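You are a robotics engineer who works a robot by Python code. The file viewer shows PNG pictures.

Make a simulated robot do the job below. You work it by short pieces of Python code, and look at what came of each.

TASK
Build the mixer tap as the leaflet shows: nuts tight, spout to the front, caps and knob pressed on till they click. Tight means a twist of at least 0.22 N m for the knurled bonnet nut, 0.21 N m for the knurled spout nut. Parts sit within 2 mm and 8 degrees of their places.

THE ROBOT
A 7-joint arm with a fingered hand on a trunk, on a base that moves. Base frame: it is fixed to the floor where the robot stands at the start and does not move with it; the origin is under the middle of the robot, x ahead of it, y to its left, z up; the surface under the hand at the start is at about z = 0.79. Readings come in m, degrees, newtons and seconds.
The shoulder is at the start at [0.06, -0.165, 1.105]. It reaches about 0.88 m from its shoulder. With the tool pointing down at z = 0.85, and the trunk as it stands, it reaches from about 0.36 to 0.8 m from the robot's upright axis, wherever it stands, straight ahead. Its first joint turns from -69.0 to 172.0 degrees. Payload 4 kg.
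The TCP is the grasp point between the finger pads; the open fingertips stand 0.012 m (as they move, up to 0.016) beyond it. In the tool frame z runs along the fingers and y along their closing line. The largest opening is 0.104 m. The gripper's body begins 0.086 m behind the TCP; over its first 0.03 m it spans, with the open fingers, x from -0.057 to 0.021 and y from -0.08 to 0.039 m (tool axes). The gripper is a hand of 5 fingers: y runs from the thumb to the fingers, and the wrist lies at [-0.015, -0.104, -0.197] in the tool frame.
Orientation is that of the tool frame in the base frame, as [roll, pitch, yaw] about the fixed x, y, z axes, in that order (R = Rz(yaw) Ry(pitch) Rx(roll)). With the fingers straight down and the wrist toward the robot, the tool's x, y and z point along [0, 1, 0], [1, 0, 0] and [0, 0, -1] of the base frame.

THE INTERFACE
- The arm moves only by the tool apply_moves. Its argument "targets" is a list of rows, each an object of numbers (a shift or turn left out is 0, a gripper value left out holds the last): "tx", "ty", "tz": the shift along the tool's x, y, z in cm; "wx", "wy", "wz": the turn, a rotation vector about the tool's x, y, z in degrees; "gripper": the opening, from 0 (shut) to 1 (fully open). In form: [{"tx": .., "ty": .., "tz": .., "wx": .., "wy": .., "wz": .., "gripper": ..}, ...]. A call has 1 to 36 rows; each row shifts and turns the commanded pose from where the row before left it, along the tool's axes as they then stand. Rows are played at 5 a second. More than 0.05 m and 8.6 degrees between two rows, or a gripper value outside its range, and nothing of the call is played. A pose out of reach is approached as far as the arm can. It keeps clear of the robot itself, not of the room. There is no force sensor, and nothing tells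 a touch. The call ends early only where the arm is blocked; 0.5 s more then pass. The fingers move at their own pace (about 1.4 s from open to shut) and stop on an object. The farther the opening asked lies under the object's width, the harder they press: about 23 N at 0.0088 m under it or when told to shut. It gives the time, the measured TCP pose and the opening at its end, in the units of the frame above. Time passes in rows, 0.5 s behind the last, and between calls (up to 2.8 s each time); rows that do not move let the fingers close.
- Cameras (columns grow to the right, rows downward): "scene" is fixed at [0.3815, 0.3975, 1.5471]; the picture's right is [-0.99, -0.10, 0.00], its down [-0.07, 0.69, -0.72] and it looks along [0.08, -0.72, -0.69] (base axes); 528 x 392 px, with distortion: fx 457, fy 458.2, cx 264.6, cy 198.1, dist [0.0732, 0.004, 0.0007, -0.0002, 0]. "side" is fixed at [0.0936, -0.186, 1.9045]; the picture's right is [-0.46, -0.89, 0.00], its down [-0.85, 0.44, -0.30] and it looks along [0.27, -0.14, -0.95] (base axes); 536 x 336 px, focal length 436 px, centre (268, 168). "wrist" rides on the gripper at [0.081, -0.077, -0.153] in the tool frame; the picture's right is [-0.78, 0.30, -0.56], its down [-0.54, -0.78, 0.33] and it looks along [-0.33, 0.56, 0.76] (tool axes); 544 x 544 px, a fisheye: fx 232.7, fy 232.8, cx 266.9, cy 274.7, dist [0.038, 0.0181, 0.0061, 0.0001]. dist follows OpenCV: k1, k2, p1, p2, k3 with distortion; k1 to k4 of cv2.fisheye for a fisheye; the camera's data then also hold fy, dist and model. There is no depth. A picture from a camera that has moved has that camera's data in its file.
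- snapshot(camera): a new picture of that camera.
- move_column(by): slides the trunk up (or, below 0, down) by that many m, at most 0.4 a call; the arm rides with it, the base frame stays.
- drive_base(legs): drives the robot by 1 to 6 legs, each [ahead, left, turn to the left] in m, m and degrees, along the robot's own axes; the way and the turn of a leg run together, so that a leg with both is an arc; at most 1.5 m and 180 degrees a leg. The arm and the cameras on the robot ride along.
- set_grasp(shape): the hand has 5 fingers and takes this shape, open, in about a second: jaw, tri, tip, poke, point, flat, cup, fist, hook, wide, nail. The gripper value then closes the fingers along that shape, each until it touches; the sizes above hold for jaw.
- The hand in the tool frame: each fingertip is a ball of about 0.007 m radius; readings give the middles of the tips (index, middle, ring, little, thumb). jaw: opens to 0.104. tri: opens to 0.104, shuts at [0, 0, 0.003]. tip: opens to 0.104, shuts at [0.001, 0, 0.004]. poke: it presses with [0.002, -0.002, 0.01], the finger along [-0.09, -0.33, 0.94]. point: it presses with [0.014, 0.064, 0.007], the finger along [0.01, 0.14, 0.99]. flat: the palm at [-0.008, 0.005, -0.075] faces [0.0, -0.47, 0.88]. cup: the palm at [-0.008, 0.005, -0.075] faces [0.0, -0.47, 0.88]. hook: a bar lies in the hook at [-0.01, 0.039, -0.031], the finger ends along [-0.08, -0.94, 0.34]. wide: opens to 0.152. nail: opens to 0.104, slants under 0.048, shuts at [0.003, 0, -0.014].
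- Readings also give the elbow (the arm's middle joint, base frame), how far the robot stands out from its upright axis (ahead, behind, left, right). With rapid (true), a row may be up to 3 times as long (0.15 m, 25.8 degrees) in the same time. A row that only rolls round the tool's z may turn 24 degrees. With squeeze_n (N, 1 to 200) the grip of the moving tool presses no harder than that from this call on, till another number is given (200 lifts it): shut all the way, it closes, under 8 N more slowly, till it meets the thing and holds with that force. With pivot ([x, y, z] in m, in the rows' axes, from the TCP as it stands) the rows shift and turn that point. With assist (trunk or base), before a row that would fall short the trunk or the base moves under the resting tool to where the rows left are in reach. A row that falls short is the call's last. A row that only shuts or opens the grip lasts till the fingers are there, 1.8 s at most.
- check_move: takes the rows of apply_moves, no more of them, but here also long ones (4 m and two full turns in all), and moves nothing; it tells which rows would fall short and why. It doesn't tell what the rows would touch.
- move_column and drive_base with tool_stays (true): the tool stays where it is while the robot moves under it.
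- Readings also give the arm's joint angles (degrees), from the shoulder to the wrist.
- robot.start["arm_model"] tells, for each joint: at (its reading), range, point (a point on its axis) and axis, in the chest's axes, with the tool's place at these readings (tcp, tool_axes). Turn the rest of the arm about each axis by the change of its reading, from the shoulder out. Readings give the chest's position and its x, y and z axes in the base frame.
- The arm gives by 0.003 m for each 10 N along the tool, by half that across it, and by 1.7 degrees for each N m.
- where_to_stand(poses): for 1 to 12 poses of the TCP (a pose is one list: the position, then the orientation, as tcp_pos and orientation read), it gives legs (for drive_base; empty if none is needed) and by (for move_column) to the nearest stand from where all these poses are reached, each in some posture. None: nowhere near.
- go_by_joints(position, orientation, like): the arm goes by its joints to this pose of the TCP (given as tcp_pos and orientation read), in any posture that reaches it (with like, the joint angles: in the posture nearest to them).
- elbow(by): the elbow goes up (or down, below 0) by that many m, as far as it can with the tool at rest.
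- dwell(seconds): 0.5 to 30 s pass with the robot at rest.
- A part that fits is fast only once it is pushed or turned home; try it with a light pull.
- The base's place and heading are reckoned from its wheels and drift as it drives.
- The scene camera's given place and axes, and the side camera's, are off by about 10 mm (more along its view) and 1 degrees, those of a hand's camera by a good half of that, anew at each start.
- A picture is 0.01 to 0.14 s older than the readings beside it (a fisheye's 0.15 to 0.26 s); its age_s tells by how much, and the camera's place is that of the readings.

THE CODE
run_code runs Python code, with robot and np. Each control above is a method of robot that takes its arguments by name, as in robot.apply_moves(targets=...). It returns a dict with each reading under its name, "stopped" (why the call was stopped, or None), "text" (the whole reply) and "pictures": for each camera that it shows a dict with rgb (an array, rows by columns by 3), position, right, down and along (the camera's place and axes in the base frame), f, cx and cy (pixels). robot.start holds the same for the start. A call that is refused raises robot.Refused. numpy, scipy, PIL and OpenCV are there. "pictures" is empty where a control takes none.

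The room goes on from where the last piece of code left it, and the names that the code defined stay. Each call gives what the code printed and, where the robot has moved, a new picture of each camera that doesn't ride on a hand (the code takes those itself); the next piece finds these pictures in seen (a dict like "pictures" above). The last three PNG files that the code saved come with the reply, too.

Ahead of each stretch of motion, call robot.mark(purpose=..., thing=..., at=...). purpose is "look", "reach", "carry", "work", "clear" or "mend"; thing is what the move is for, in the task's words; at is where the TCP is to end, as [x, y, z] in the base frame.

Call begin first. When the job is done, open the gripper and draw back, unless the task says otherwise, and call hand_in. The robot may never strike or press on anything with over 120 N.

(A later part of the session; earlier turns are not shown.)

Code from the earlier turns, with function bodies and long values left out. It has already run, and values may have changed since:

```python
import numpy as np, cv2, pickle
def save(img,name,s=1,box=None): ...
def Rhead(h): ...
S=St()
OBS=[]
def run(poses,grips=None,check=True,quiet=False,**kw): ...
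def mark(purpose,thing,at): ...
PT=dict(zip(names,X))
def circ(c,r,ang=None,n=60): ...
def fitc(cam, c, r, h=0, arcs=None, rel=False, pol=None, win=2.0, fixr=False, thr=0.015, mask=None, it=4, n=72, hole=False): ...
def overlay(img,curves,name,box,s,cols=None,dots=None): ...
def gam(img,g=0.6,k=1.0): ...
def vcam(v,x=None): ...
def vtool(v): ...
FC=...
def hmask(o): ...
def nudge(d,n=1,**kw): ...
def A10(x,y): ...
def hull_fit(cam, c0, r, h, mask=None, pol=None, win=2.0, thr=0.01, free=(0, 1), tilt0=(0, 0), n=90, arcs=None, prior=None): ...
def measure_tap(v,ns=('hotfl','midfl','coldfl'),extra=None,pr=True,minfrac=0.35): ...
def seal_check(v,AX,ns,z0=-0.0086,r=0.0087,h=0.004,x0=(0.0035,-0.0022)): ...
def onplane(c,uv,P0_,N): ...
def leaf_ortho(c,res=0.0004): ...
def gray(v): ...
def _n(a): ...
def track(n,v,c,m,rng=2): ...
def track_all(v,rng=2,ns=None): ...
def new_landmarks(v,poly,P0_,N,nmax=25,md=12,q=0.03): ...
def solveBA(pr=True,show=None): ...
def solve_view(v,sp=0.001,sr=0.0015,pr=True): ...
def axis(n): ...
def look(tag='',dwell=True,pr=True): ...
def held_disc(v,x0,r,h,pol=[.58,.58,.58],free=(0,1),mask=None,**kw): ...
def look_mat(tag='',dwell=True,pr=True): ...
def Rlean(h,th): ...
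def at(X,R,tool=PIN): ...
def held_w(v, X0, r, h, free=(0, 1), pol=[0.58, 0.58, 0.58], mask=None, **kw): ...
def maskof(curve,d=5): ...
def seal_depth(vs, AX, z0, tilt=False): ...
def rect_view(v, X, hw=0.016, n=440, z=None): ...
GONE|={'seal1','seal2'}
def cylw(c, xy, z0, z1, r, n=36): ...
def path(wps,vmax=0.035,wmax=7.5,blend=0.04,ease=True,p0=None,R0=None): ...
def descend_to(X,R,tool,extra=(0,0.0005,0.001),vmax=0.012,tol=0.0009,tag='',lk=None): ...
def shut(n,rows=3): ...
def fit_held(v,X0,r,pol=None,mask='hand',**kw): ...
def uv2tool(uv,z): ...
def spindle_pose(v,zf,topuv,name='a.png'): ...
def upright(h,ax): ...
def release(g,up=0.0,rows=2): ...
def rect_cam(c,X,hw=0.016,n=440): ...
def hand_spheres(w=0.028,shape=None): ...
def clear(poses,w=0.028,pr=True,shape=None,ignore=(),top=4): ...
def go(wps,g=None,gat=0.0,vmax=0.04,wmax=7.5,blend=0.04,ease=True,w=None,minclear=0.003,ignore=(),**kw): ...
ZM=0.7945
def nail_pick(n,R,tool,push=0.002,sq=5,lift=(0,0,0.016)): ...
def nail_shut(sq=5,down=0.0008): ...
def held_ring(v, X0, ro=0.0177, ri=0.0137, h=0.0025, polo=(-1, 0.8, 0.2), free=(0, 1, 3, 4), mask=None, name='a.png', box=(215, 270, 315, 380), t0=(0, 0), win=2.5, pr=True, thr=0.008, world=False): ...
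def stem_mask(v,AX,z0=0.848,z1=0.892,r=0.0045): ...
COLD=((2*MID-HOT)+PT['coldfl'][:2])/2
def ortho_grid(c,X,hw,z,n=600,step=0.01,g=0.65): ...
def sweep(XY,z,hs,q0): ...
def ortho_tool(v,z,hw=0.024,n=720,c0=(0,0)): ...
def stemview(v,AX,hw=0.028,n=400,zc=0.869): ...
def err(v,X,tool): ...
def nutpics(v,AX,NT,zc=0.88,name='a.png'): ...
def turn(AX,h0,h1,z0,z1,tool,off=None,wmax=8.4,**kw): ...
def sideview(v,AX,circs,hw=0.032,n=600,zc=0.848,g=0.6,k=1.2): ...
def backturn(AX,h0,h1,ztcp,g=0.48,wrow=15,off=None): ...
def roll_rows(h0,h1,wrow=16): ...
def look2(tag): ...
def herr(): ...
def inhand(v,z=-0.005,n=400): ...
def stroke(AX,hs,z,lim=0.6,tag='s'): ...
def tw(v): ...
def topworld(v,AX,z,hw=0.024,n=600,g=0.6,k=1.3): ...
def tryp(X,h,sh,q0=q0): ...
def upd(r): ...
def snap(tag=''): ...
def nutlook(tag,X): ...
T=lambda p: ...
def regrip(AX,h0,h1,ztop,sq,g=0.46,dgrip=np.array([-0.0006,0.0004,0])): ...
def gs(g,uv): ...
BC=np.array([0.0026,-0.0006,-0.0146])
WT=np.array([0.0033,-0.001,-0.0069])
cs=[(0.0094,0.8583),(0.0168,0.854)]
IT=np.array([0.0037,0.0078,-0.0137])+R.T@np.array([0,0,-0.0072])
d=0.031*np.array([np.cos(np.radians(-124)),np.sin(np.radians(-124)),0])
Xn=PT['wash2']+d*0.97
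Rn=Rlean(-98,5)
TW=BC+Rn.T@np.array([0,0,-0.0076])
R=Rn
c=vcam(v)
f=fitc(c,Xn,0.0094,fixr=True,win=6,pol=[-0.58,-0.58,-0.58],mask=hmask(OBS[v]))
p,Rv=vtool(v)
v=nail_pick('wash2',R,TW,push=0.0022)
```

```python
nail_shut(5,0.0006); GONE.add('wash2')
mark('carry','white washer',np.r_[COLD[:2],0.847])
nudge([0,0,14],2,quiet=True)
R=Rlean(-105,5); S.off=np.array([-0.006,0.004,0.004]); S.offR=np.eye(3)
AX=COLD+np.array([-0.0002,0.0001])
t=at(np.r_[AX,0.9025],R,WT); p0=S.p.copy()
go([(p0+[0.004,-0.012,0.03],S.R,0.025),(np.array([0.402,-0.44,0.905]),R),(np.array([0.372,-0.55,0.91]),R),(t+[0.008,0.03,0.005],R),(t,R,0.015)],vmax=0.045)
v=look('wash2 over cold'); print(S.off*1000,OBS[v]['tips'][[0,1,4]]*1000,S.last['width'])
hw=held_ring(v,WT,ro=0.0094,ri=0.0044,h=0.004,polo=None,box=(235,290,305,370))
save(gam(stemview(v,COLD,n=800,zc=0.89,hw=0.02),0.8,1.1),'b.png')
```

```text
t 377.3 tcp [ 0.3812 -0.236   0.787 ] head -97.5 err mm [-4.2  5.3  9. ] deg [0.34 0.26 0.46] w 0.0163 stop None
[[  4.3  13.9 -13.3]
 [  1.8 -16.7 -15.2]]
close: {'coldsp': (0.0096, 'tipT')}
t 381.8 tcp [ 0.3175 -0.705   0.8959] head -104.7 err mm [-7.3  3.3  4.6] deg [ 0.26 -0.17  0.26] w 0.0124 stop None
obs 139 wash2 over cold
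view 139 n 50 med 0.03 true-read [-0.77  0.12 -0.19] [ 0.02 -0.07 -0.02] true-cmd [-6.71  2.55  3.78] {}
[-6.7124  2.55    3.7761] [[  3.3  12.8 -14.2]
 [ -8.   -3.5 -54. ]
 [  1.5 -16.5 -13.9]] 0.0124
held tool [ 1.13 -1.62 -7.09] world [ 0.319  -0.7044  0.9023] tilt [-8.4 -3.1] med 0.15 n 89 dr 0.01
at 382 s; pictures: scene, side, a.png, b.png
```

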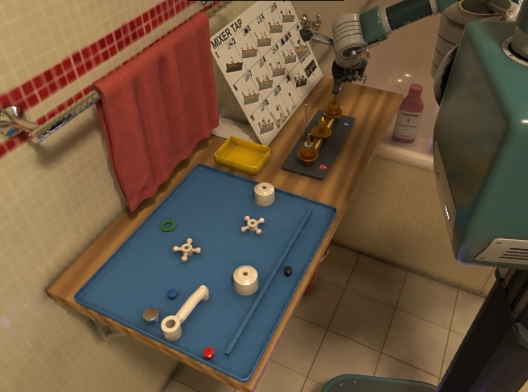

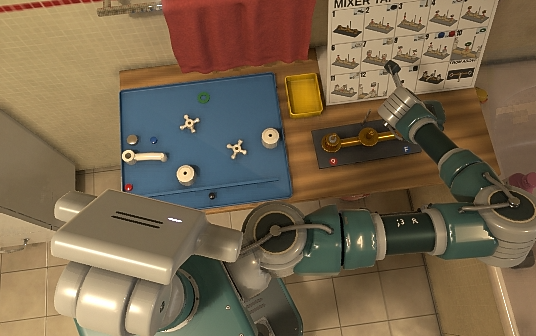

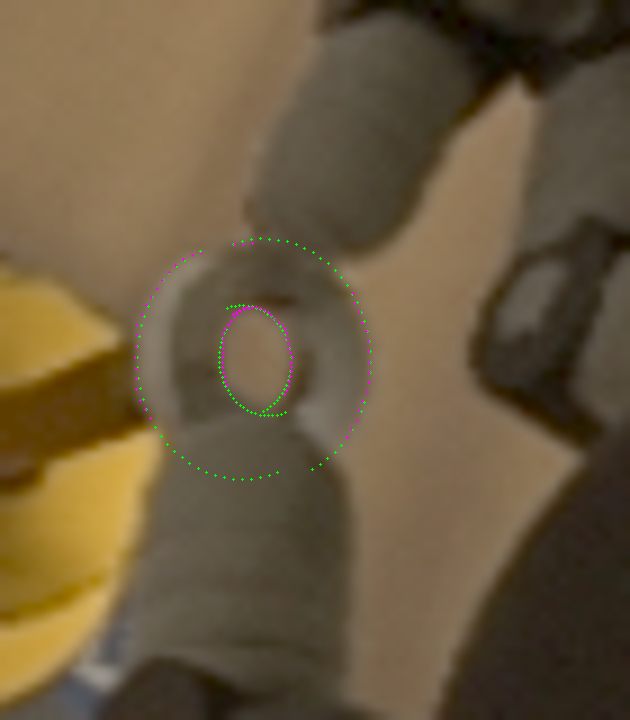

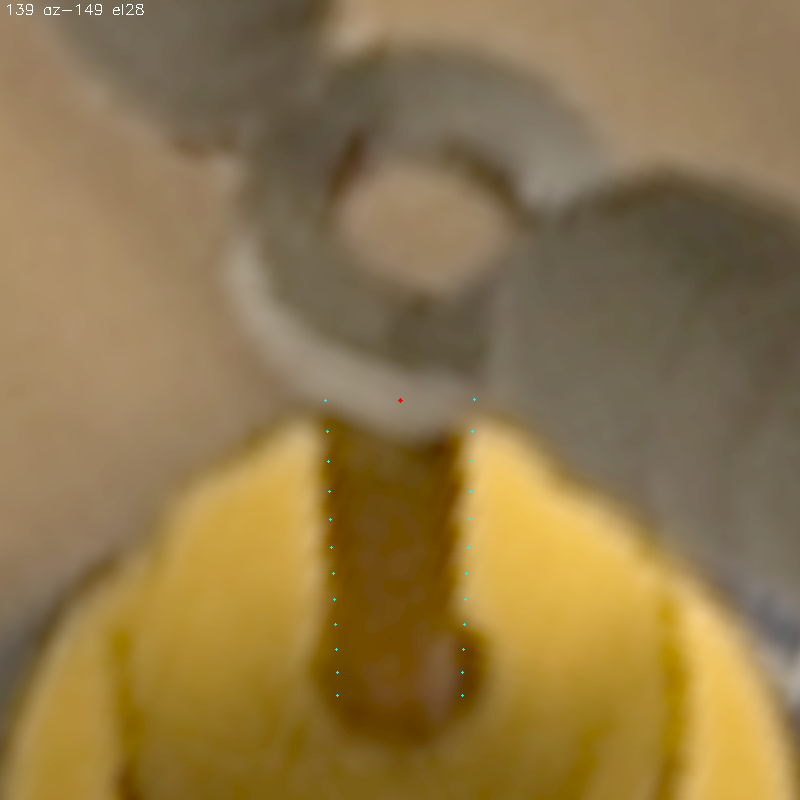

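```python
WT2=np.array([0.0011,-0.0016,-0.0071]); ST=COLD+np.array([0.0002,-0.0003])
e=err(v,np.r_[ST,0.8948],WT2); print(e)
nudge(e,2)
v=look('wash2 at tip'); print(err(v,np.r_[ST,0.8948],WT2),S.off*1000,OBS[v]['tips'][[0,1,4]]*1000,S.last['width'])
hw=held_ring(v,WT2,ro=0.0094,ri=0,h=0.004,polo=None,box=(235,290,305,370),free=(0,1),t0=(-8.4/0.573,-3.1/0.573))
save(gam(stemview(v,COLD,n=800,zc=0.89,hw=0.02),0.8,1.1),'b.png')
```

```text
[ 3.1231 -0.0811 -7.4914]
t 383.0 tcp [ 0.3217 -0.704   0.8884] head -104.9 err mm [-6.3  4.4  4.6] deg [ 0.17 -0.15  0.15] w 0.0124 stop None
obs 140 wash2 at tip
view 140 n 50 med 0.03 true-read [-0.32 -0.75 -0.57] [-0.05  0.04 -0.03] true-cmd [-6.69  3.67  4.08] {}
[-0.0248 -1.1158 -0.3043] [-6.6855  3.6655  4.0802] [[  3.3  12.8 -14.2]
 [ -8.   -3.5 -54. ]
 [  1.5 -16.5 -13.9]] 0.0124
held tool [ 1.19 -1.94 -7.09] world [ 0.3223 -0.703   0.8951] tilt [-8.4 -3.1] med 0.17 n 41 dr -0.02
at 384 s; pictures: scene, side, a.png, b.png
```

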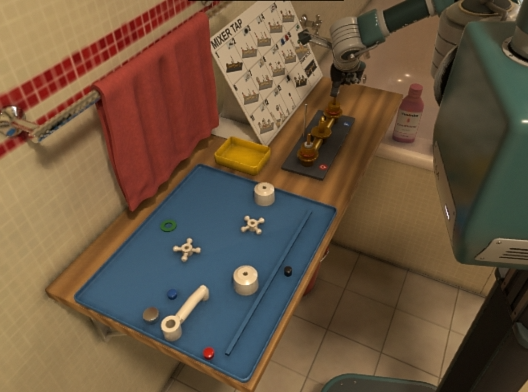

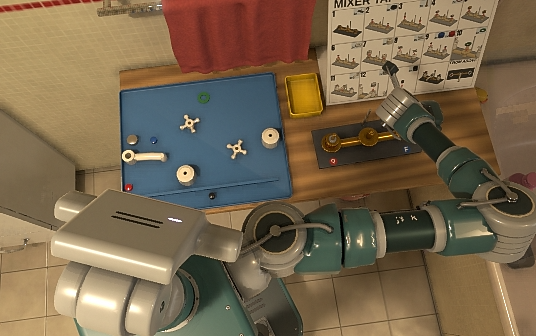

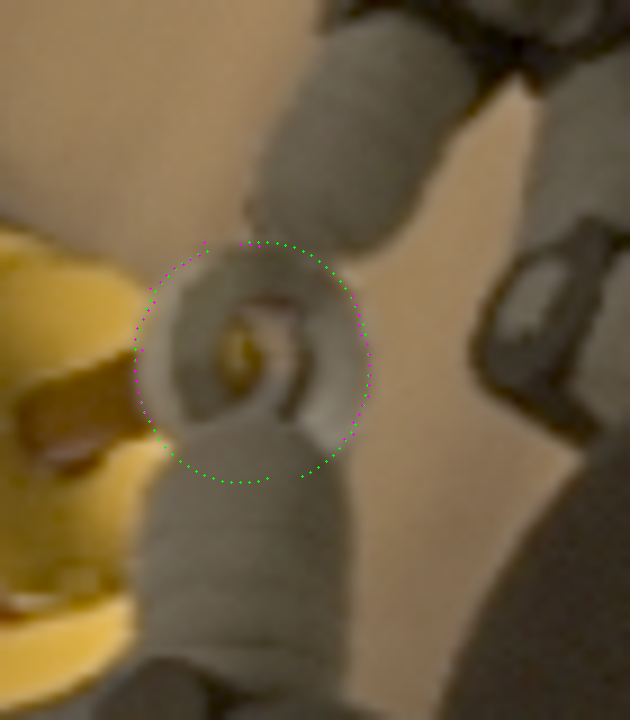

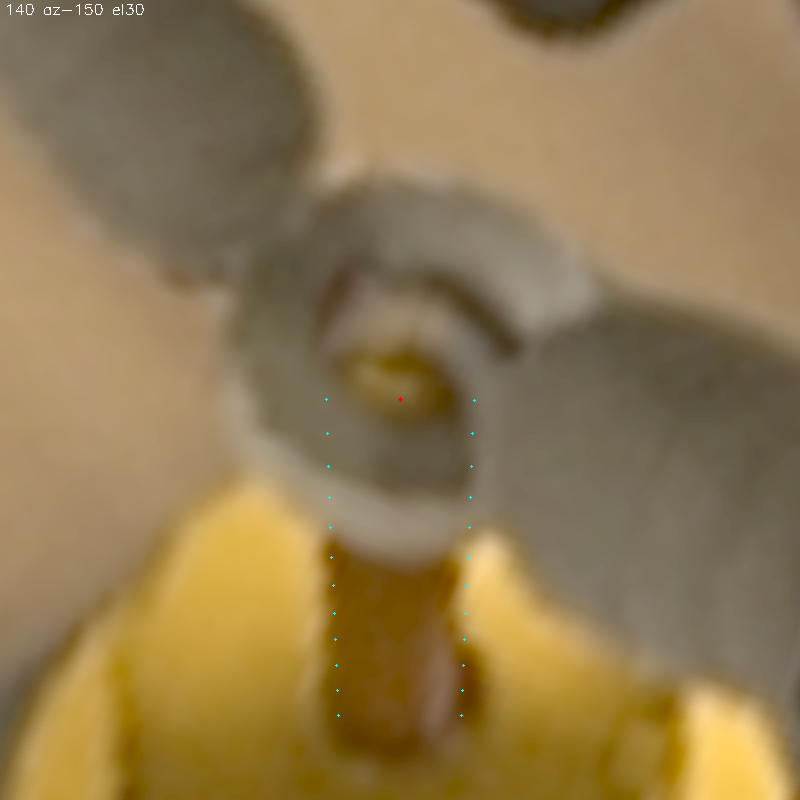

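```python
WT2=np.array([0.0012,-0.0018,-0.0071])
nudge([0.1,-1.3,-1.0])
v=look('wash2 at tip 2'); e=err(v,np.r_[ST,0.894],WT2); print(e,S.off*1000)
save(gam(stemview(v,COLD,n=800,zc=0.89,hw=0.02),0.8,1.1),'b.png')
```

```text
t 384.0 tcp [ 0.322  -0.7051  0.8874] head -104.7 err mm [-6.1  4.6  4.6] deg [ 0.17 -0.15  0.35] w 0.0124 stop None
obs 141 wash2 at tip 2
view 141 n 49 med 0.03 true-read [-0.08 -0.73 -0.36] [ 0.05  0.01 -0.13] true-cmd [-5.95  3.89  4.49] {}
[-1.0116 -0.2077 -0.5267] [-5.9458  3.8899  4.4927]
at 385 s; pictures: scene, side, b.png
```

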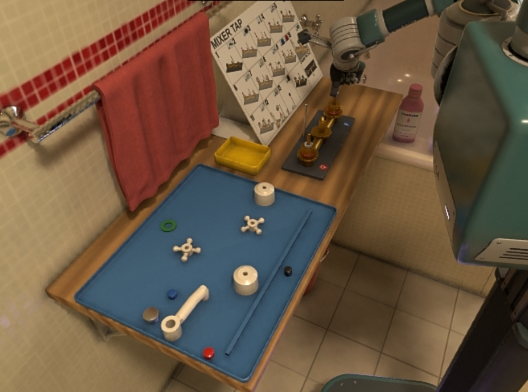

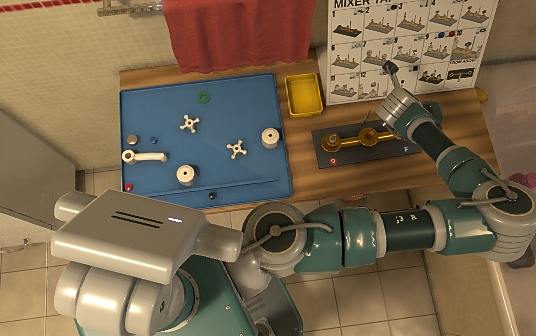

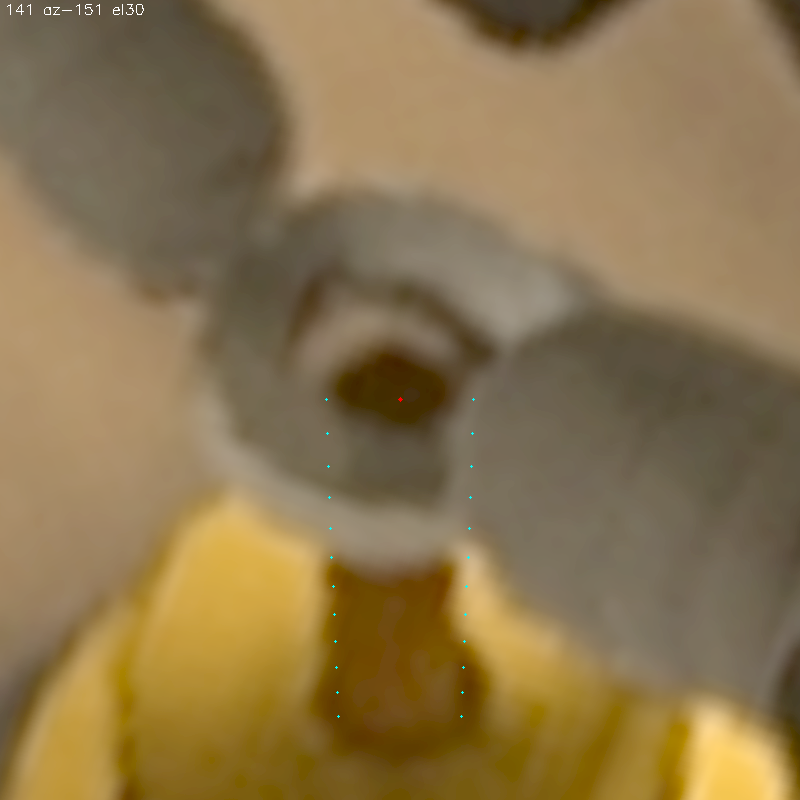

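```python
p0=S.p.copy(); d=np.array([-0.9,-0.4,0])*1e-3
run([(p0+d+[0,0,-z*1e-3],R) for z in (0.3,1.5,3.5,6,9.5,15)])
v=look('wash2 on stem'); print(err(v,np.r_[ST,0.879],WT2),S.off*1000,OBS[v]['tips'][[0,1,4]]*1000,S.last['width'])
save(gam(stemview(v,COLD,n=800,zc=0.88,hw=0.028),0.8,1.1),'b.png')
```

```text
t 386.0 tcp [ 0.3225 -0.7057  0.8722] head -104.7 err mm [-4.7  4.4  4.4] deg [ 0.14 -0.24  0.35] w 0.0124 stop None
obs 142 wash2 on stem
view 142 n 46 med 0.03 true-read [ 0.05 -0.43  0.83] [ 0.04  0.02 -0.09] true-cmd [-4.72  4.29  5.38] {}
[-1.3404 -0.2084 -1.4125] [-4.7163  4.2891  5.3787] [[  3.3  12.8 -14.2]
 [ -8.   -3.5 -54. ]
 [  1.5 -16.5 -13.9]] 0.0124
at 387 s; pictures: scene, side, b.png
```

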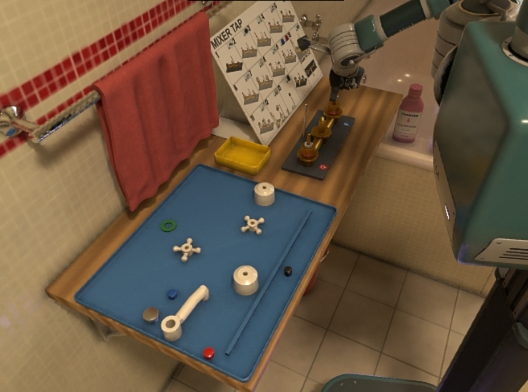

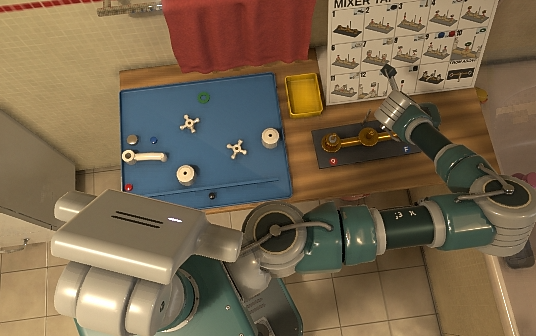

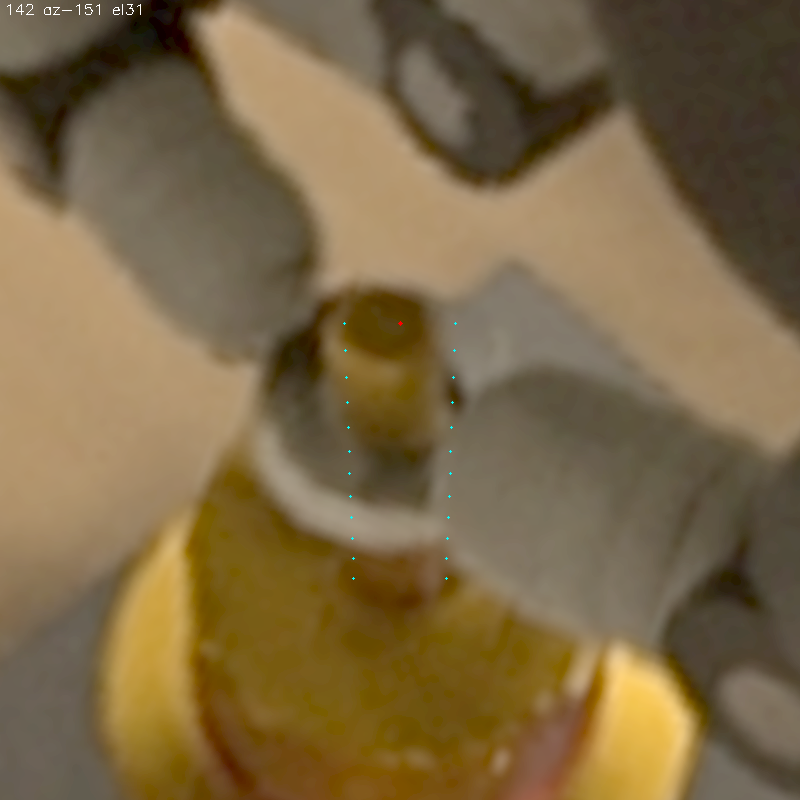

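```python
p0=S.p.copy(); d=np.array([-1.5,0.1,0])*1e-3
run([(p0+d*min(1,z/6)+[0,0,-z*1e-3],R) for z in (3,8,13,18,21.5,23.3)])
mark('clear','white washer',np.r_[COLD[:2],0.91])
p1=S.p+np.array([0,0,-0.5])*1e-3
run([(p1,R)]*3,[0.27,None,None],check=False,squeeze_n=200)
print(S.last['width'])
go([(S.p+[0,0,0.04],R,0.02),(S.p+[0,0,0.06],Rhead(-103))],ignore=('coldsp','coldnut','coldfl'))
v=look('wash2 placed')
save(sideview(v,COLD,cs,n=700,zc=0.858),'b.png')
```

```text
t 388.0 tcp [ 0.3205 -0.7065  0.8508] head -104.7 err mm [-5.2  3.5  6.3] deg [ 0.14 -0.24  0.35] w 0.0126 stop None
t 389.9 tcp [ 0.3205 -0.7064  0.8495] head -104.7 err mm [-5.2  3.6  5.5] deg [ 0.14 -0.24  0.35] w 0.0282 stop None
0.0282
t 391.3 tcp [ 0.3214 -0.7056  0.9118] head -102.9 err mm [-4.3  4.4  7.8] deg [ 0.37 -0.19  0.13] w 0.0281 stop None
obs 143 wash2 placed
view 143 n 52 med 0.04 true-read [-0.34 -0.71 -0.96] [-0.01 -0.03 -0.09] true-cmd [-4.7   3.7   6.49] {}
at 392 s; pictures: scene, side, b.png
```

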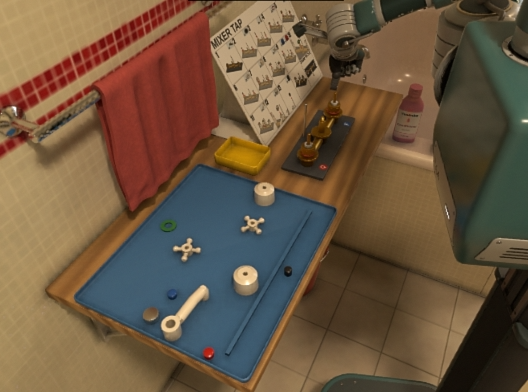

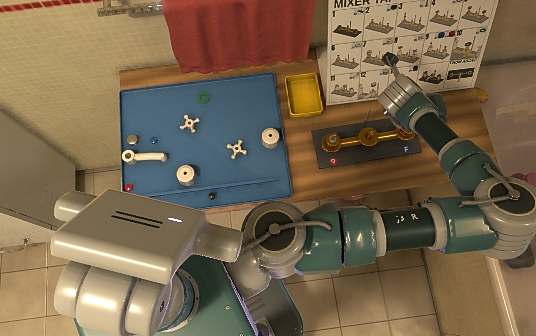

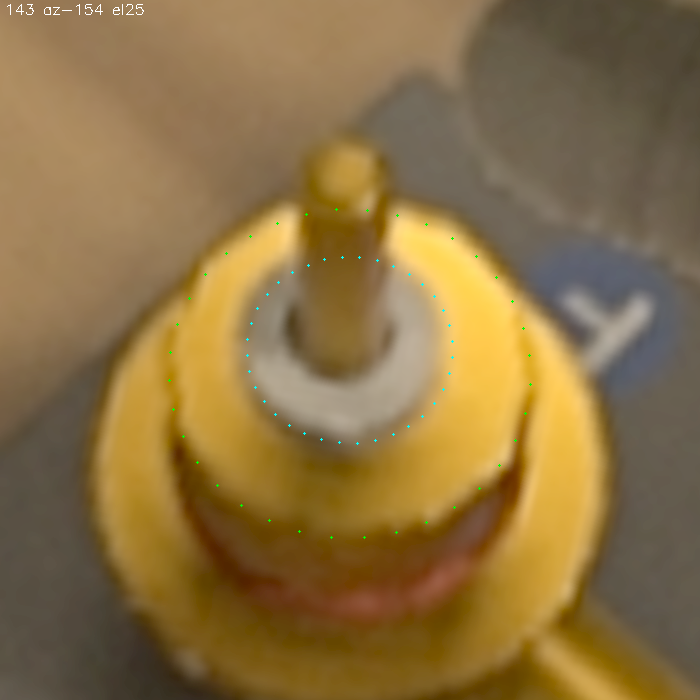

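```python
def partview(v,X,circs,hw=0.036,n=400,g=0.7,k=1.0):
    vc=rect_view(v,X,hw,n); im=np.ascontiguousarray(gam(vc.rgb,g,k))
    cols=[(0,255,255),(0,255,0),(255,0,255),(0,128,255),(255,128,0)]
    for i,(r_,z) in enumerate(circs):
        for q_ in vc.proj(circ(np.r_[X[:2],z],r_,n=36)): cv2.circle(im,tuple(np.round(q_).astype(int)),1,cols[i%5],-1)
    cv2.putText(im,'%d az%.0f el%.0f'%(v,vc.az,vc.ang),(4,14),0,0.5,(255,255,255),1); return im
c1=[(0.0235,0.8285),(0.025,0.7945),(0.0045,0.8295)]
X1=np.r_[PT['shroud1'][:2],0.815]; X2=np.r_[PT['shroud2'][:2],0.815]
ims=[partview(v_,X1,c1) for v_ in (127,128,135)]+[partview(v_,X2,c1) for v_ in (62,64,135)]
save(np.vstack([np.hstack(ims[:3]),np.hstack(ims[3:])]),'a.png')
c2=[(0.0105,0.809),(0.0105,0.7945),(0.0045,0.809),(0.030,0.803)]
X1=np.r_[PT['cross1'][:2],0.803]; X2=np.r_[PT['cross2'][:2],0.803]
ims=[partview(v_,X1,c2) for v_ in (127,135,55)]+[partview(v_,X2,c2) for v_ in (62,135,137)]
save(np.vstack([np.hstack(ims[:3]),np.hstack(ims[3:])]),'b.png')
```

```text
at 392 s; pictures: a.png, b.png
```

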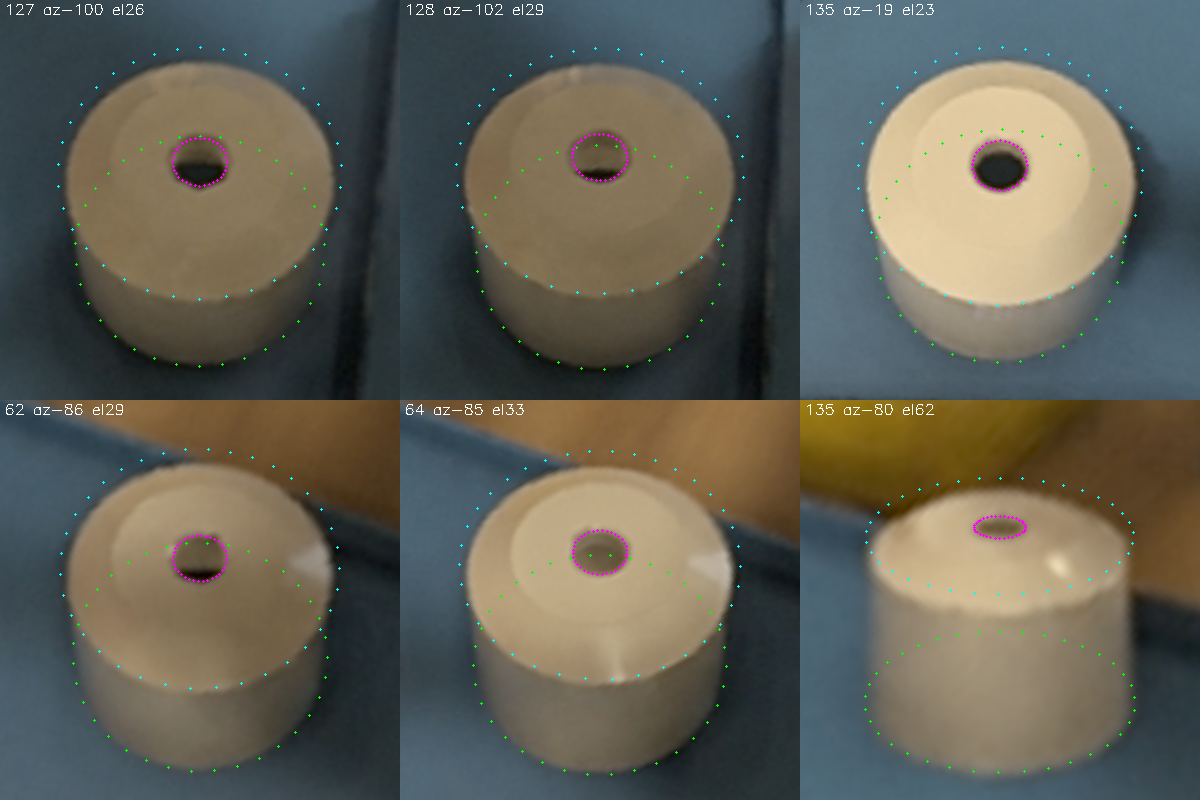

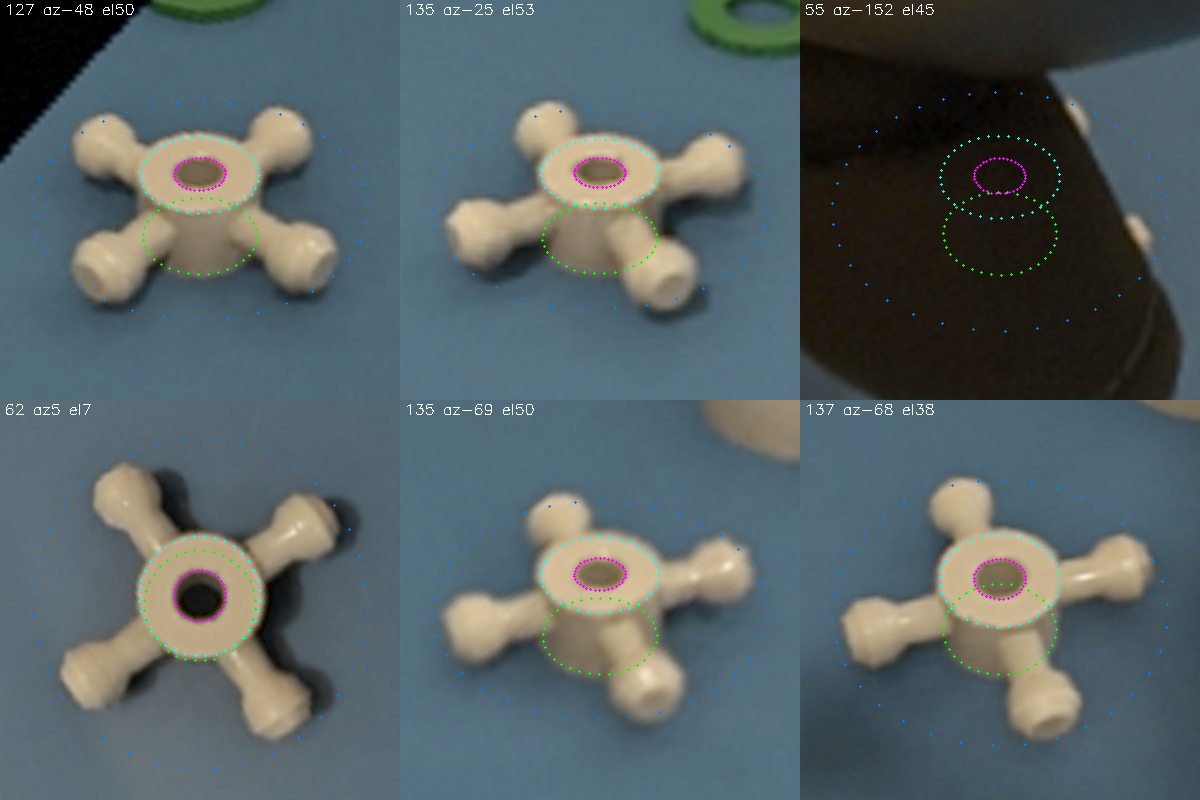

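```python
mark('reach','white shroud',np.r_[PT['shroud2'][:2],0.8225])
upd(robot.set_grasp(shape='tri'))
R=Rhead(-100); S.off=np.array([-0.0055,0.0042,0.0065]); S.offR=np.eye(3)
HT=np.array([0.0,0.0003,-0.007])
t=at(np.r_[PT['shroud2'][:2],0.8295+0.024],R,HT)
go([(np.array([0.40,-0.53,0.915]),Rhead(-102)),(t+[-0.012,-0.02,0.03],R),(t,R,0.02)],vmax=0.045,g=0.57,w=0.06,ignore=('shroud2',))
v=look_mat('above shroud2'); print(S.off*1000,tw(v),OBS[v]['tips'][[0,1,4]]*1000)
p,Rv=vtool(v); print(Rv.T@(PT['shroud2']-p)*1000)
save(gam(vcam(v).rgb),'w.png',4,box=(170,230,370,430))
```

```text
close: {'coldsp': (0.0065, 'tip1'), 'rod': (0.0112, 'tip0')}
t 396.0 tcp [ 0.4761 -0.3808  0.846 ] head -100.2 err mm [-5.5  4.9  6. ] deg [ 0.38 -0.17 -0.17] w 0.0594 stop None
obs 144 above shroud2
view 144 n 30 med 0.06 true-read [-0.21  0.84  0.7 ] [0.04 0.05 0.07] true-cmd [-5.67  5.77  6.9 ] {'shroud2': [0.1, 0.1], 'cross2': [-0.0, -0.0]}
[-5.6728  5.7679  6.8954] [ 0.42 -0.11 -0.1 ] [[  9.4  36.3   3.6]
 [ -9.1  36.5   4.1]
 [  0.  -37.9   3.1]]
[ 0.4337  1.9457 17.5149]
at 396 s; pictures: scene, side, w.png
```

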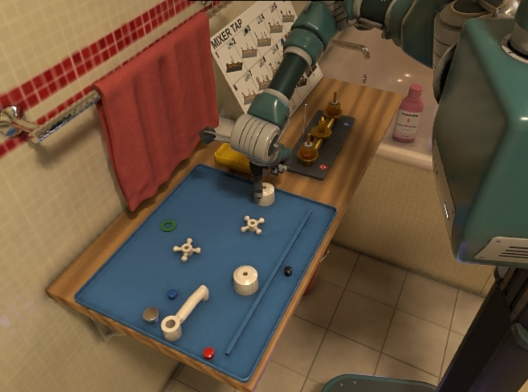

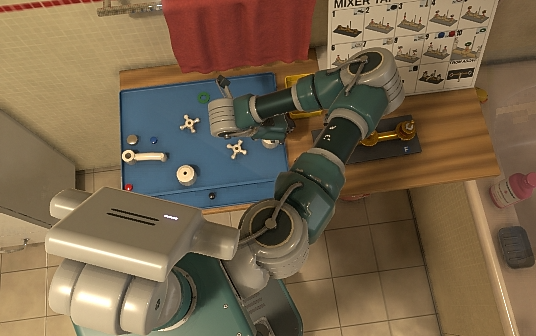

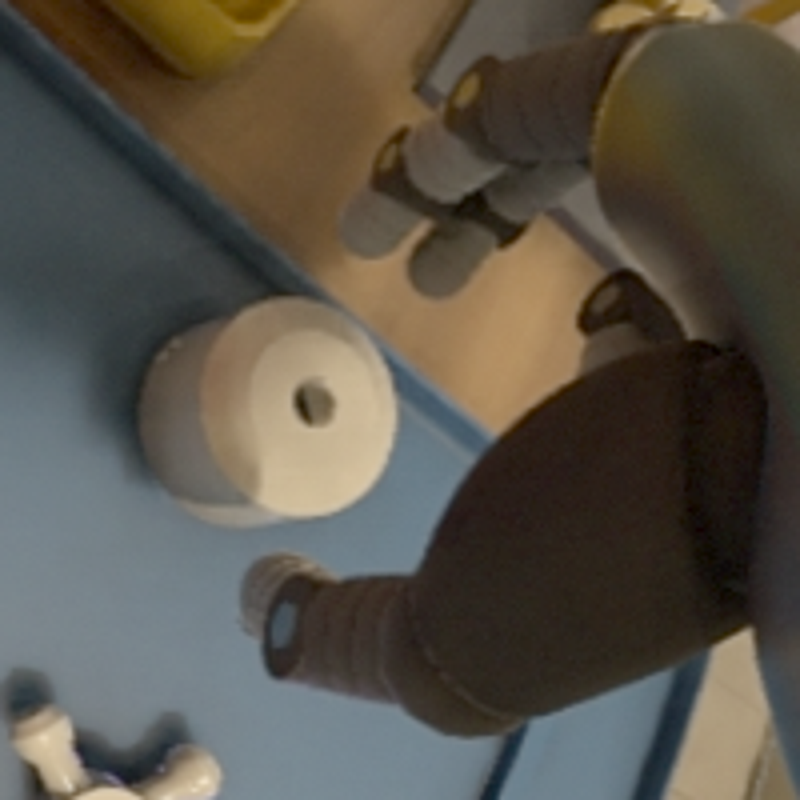

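```python
HT=np.array([0.0,0.0,-0.009])
go([(at(np.r_[PT['shroud2'][:2],0.8295+0.012],R,HT),R,0.012),(at(np.r_[PT['shroud2'][:2],0.8295],R,HT),R,0.01)],ignore=('shroud2',))
run([(S.p,S.R)]*3,[0.0,None,None],check=False,squeeze_n=9)
GONE.add('shroud2'); FC.pop('shroud2')
v=look_mat('shroud2 gripped'); p,Rv=vtool(v); zt=p[2]-0.8295; print(zt,OBS[v]['tips'][[0,1,4]]*1000)
def holepic(v,X,rs,n=600,hw=0.028):
    im,f=ortho_tool(v,X[2],hw=hw,n=n); im=np.ascontiguousarray(gam(im,0.7,1.1))
    for r_ in rs:
        for q_ in f(circ(np.asarray(X),r_,n=36)): cv2.circle(im,tuple(np.round(q_).astype(int)),1,(0,255,255),-1)
    return im
f=fit_held(v,[0,0,zt],0.0047,win=3); print(f['t']*1000,f['r'],f['frac'],f['rms'])
save(holepic(v,f['t'],(0.0047,0.0145)),'a.png')
```

```text
t 397.9 tcp [ 0.477  -0.3812  0.8189] head -100.2 err mm [-4.7  6.3  5.3] deg [ 0.38 -0.17 -0.17] w 0.0594 stop None
t 399.6 tcp [ 0.4769 -0.3813  0.819 ] head -100.2 err mm [-4.8  6.2  5.4] deg [ 0.38 -0.17 -0.17] w 0.038 stop None
obs 145 shroud2 gripped
view 145 n 31 med 0.10 true-read [-0.57 -0.8   0.21] [0.   0.08 0.07] true-cmd [-5.37  5.53  5.6 ] {'cross2': [0.0, -0.0]}
-0.010293558165862748 [[  9.2  24.7   3.6]
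 [ -9.4  24.8   4.4]
 [  0.6 -29.    2.7]]
[ -0.05    -1.4888 -10.2936] 0.004934895814250041 0.8472222222222222 0.2507440809071482
at 400 s; pictures: scene, side, a.png
```

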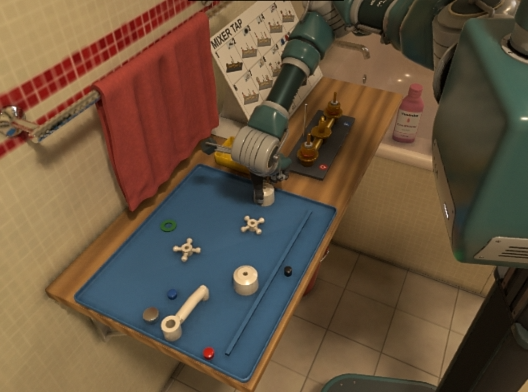

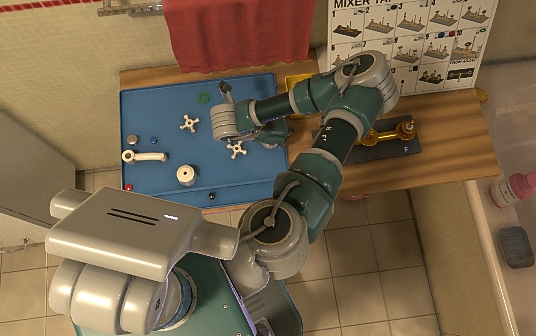

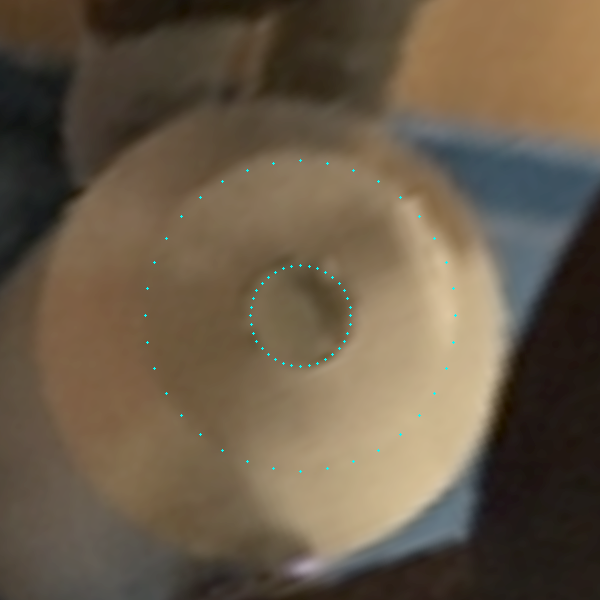

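```python
HT=np.array([0.0,-0.0014,-0.0103])
R=Rhead(-103); S.off=np.array([-0.006,0.0038,0.005]); S.offR=np.eye(3)
mark('carry','white shroud',np.r_[COLD[:2],0.856])
t=at(np.r_[COLD[:2],0.9335],R,HT); p0=S.p.copy()
go([(p0+[0,0,0.035],S.R,0.025),(np.array([0.435,-0.46,0.932]),R),(t+[0.012,0.03,0.009],R),(t,R,0.015)],vmax=0.045)
v=look('shroud2 over cold'); print(S.off*1000,tw(v),OBS[v]['tips'][[0,1,4]]*1000)
f=fit_held(v,HT,0.0047,win=3); print(f['t']*1000,f['r'],f['frac'],f['rms'])
p,Rv=vtool(v); 
def heldover(v,T0,circs,hw=0.04,n=600):
    p,Rv=vtool(v); X=p+Rv@T0
    vc=rect_view(v,X-[0,0,0.017],hw,n); im=np.ascontiguousarray(gam(vc.rgb,0.7,1.0))
    cols=[(0,255,255),(0,255,0),(255,0,255),(0,128,255),(255,128,0)]
    for i,(r_,dz) in enumerate(circs):
        for q_ in vc.proj(circ(X+[0,0,dz],r_,n=36)): cv2.circle(im,tuple(np.round(q_).astype(int)),1,cols[i%5],-1)
    return im
SHC=[(0.0227,-0.004),(0.0247,-0.035),(0.0047,0)]
save(np.hstack([holepic(v,f['t'],(0.0047,0.0145)),heldover(v,f['t'],SHC)]),'a.png')
```

```text
t 403.4 tcp [ 0.322  -0.7057  0.9226] head -103.0 err mm [-5.6  3.6  4.4] deg [ 0.19 -0.04  0.03] w 0.0368 stop None
obs 146 shroud2 over cold
view 146 n 54 med 0.04 true-read [-0.33  0.47 -0.21] [ 0.05  0.01 -0.04] true-cmd [-5.91  4.1   4.19] {}
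[-5.9077  4.1001  4.1883] [ 0.25 -0.03 -0.01] [[  8.4  26.6   5. ]
 [ -9.4  24.8   4.4]
 [  1.5 -28.8   3.2]]
[  1.0669  -1.418  -10.3   ] 0.004631242407575981 0.7777777777777778 0.22231516457229233
at 404 s; pictures: scene, side, a.png
```

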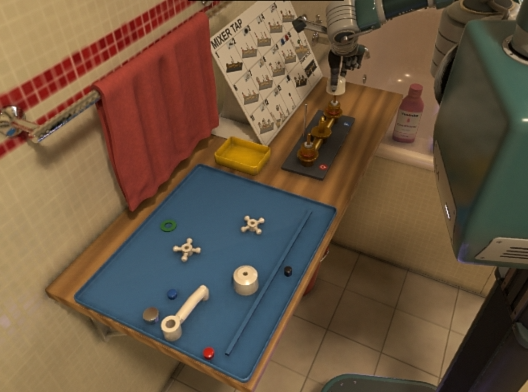

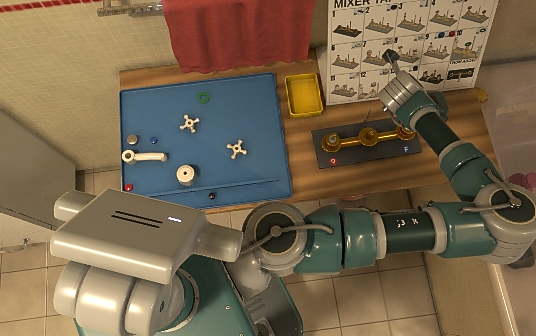

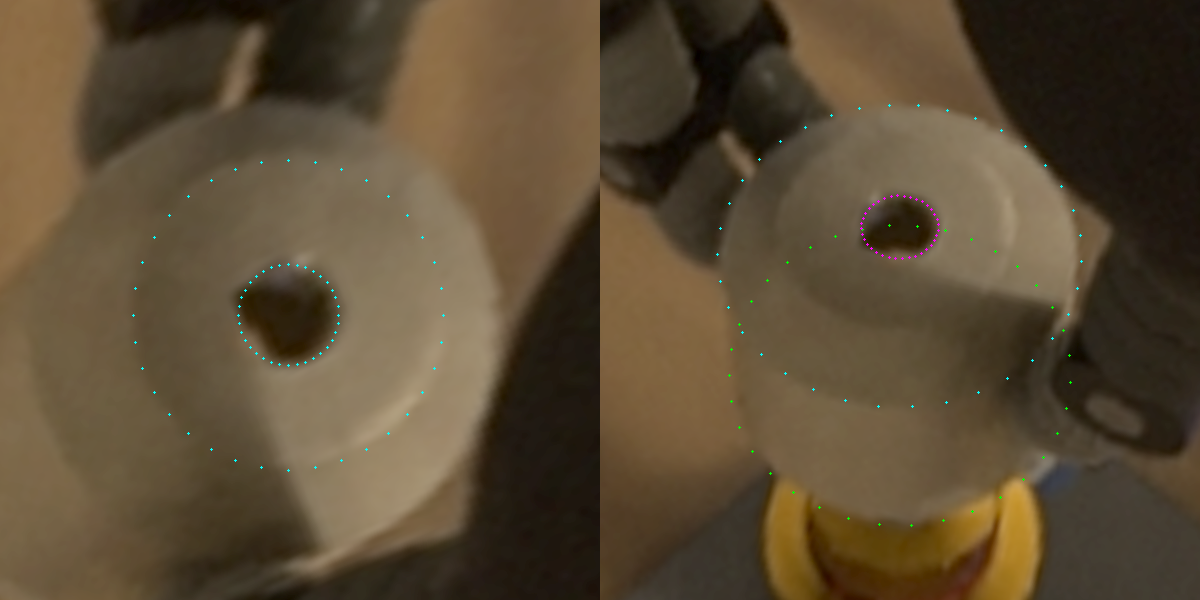

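```python
HT=np.array([0.001,-0.0014,-0.0103]); ST=COLD+np.array([0.0001,-0.0002])
go([(at(np.r_[ST,0.912],R,HT),R,0.015),(at(np.r_[ST,0.8995],R,HT),R,0.008)],ignore=('coldsp',))
v=look('shroud2 at tip'); f=fit_held(v,HT,0.0047,win=2); print(f['t']*1000,f['r'],f['frac'],f['rms'])
print(err(v,np.r_[ST,0.8995],HT),S.off*1000)
save(np.hstack([holepic(v,HT,(0.0047,0.0145)),stemview(v,COLD,n=600,zc=0.89,hw=0.02)]),'a.png')
```

```text
t 405.1 tcp [ 0.3216 -0.7074  0.889 ] head -103.0 err mm [-5.   2.2  4. ] deg [ 0.19 -0.04  0.03] w 0.0377 stop None
obs 147 shroud2 at tip
view 147 n 47 med 0.05 true-read [-0.1   0.42 -0.44] [ 0.06  0.03 -0.05] true-cmd [-5.01  2.68  3.75] {}
[  1.0059  -1.1562 -10.3   ] 0.0048340636366788975 0.9583333333333334 0.27181936015310765
[-0.9026  1.4216  0.4352] [-5.0077  2.6792  3.7533]
at 406 s; pictures: scene, side, a.png
```

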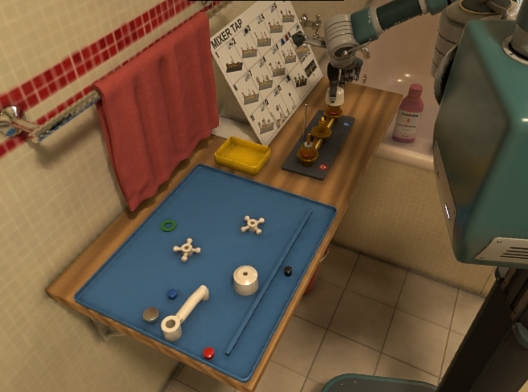

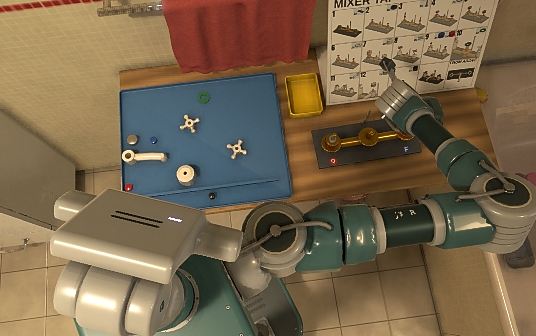

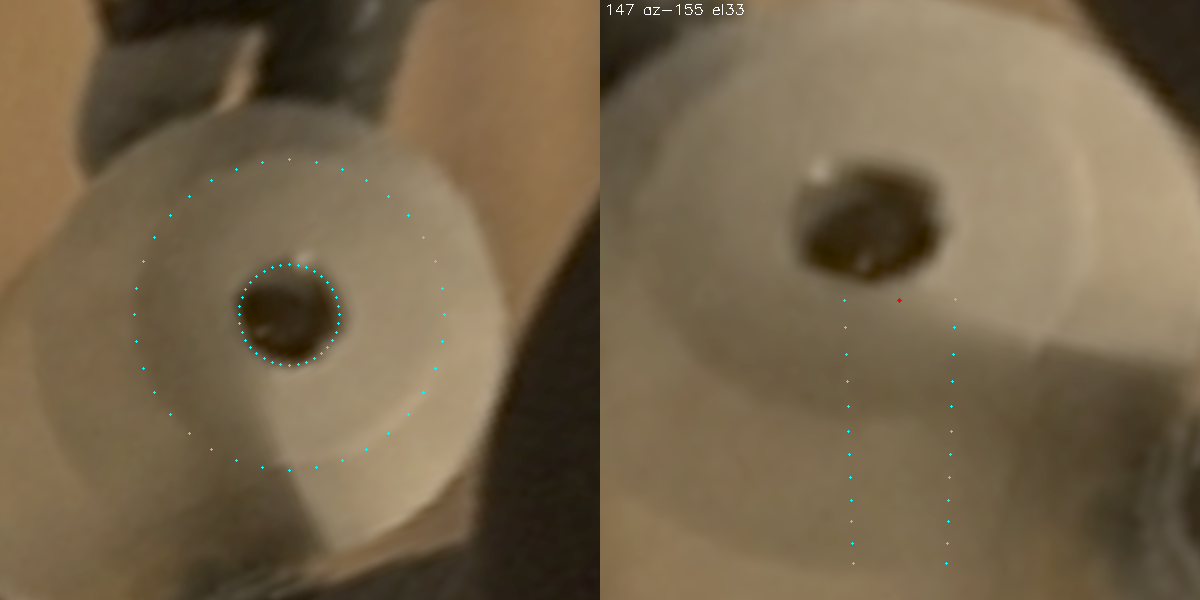

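```python
p0=S.p.copy(); d=np.array([-0.9,1.5,0])*1e-3
run([(p0+d+[0,0,-z*1e-3],R) for z in (0.3,1.5,3.5,6,9.5,15,19)])
v=look('shroud2 on stem'); print(err(v,np.r_[ST,0.880],HT),S.off*1000,OBS[v]['tips'][[0,1,4]]*1000)
save(np.hstack([holepic(v,HT,(0.0047,0.0145)),stemview(v,COLD,n=600,zc=0.875,hw=0.035)]),'a.png')
```

```text
t 407.4 tcp [ 0.3203 -0.7044  0.8714] head -103.0 err mm [-5.4  3.7  5.4] deg [ 0.1  -0.02  0.03] w 0.0376 stop None
obs 148 shroud2 on stem
view 148 n 44 med 0.04 true-read [ 1.01  0.75 -1.  ] [ 0.1  -0.   -0.06] true-cmd [-4.41  4.3   4.2 ] {}
[-0.6003 -1.7106 -0.5067] [-4.4093  4.3025  4.196 ] [[  8.3  24.9   4.5]
 [ -9.4  24.8   4.4]
 [ -0.4 -28.8   3.2]]
at 408 s; pictures: scene, side, a.png
```

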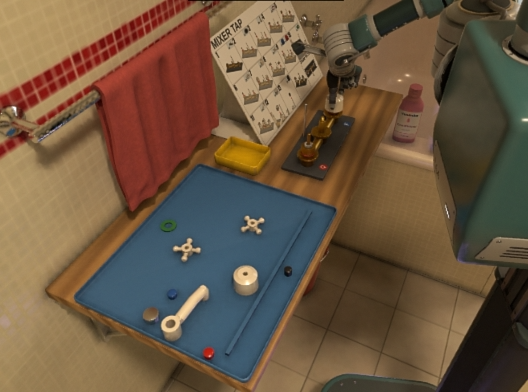

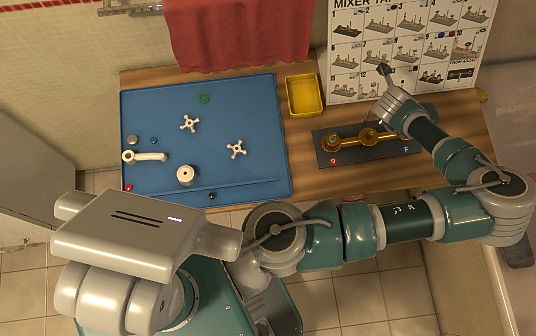

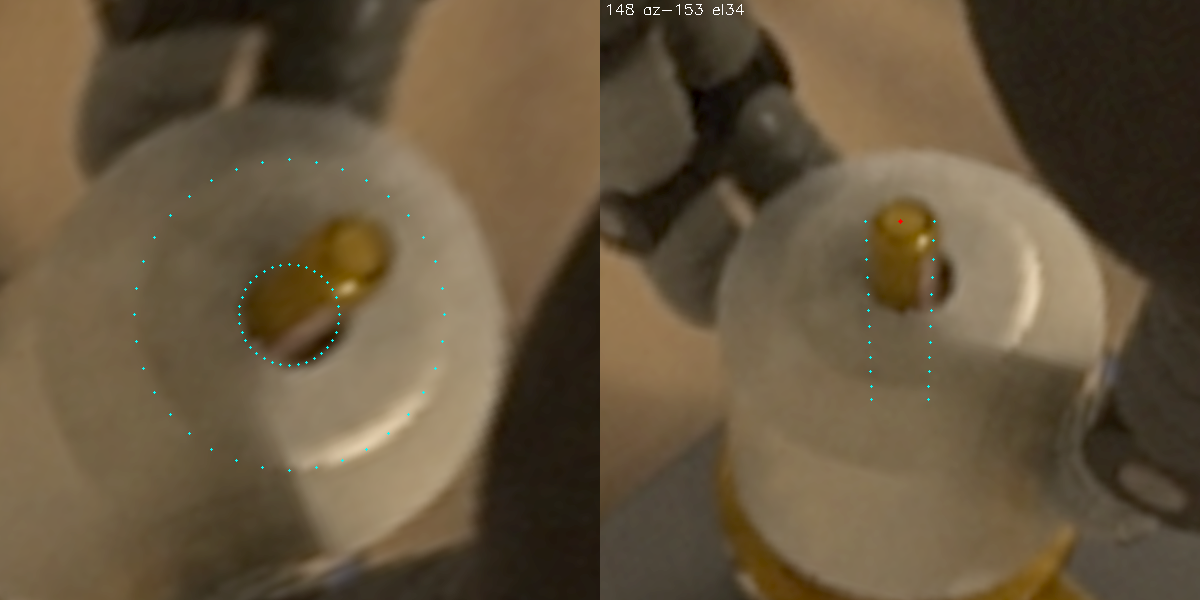

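```python
p0=S.p.copy(); d=np.array([-0.4,-1.2,0])*1e-3
run([(p0+d*min(1,z/5)+[0,0,-z*1e-3],R) for z in (2.5,7,11,14,16,17)])
v=look('shroud2 down'); print(err(v,np.r_[COLD,0.866],HT),S.off*1000,OBS[v]['tips'][[0,1,4]]*1000)
cs=[(0.0227,0.862),(0.0247,0.831),(0.0047,0.866),(0.026,0.831)]
save(np.hstack([holepic(v,HT,(0.0047,0.0145)),sideview(v,COLD,cs,hw=0.038,zc=0.852,g=0.7,k=1)]),'a.png')
```

```text
t 409.5 tcp [ 0.3212 -0.7056  0.8568] head -103.0 err mm [-4.1  3.7  7.8] deg [ 0.17 -0.14  0.03] w 0.038 stop None
obs 149 shroud2 down
view 149 n 43 med 0.06 true-read [-0.36  0.53  0.04] [-0.14  0.04 -0.04] true-cmd [-4.58  4.18  7.53] {}
[-0.112  -0.2027 -0.8457] [-4.5786  4.1806  7.5343] [[  9.2  24.9   3.9]
 [-10.   23.7   2.7]
 [ -0.4 -28.8   3.2]]
at 410 s; pictures: scene, side, a.png
```

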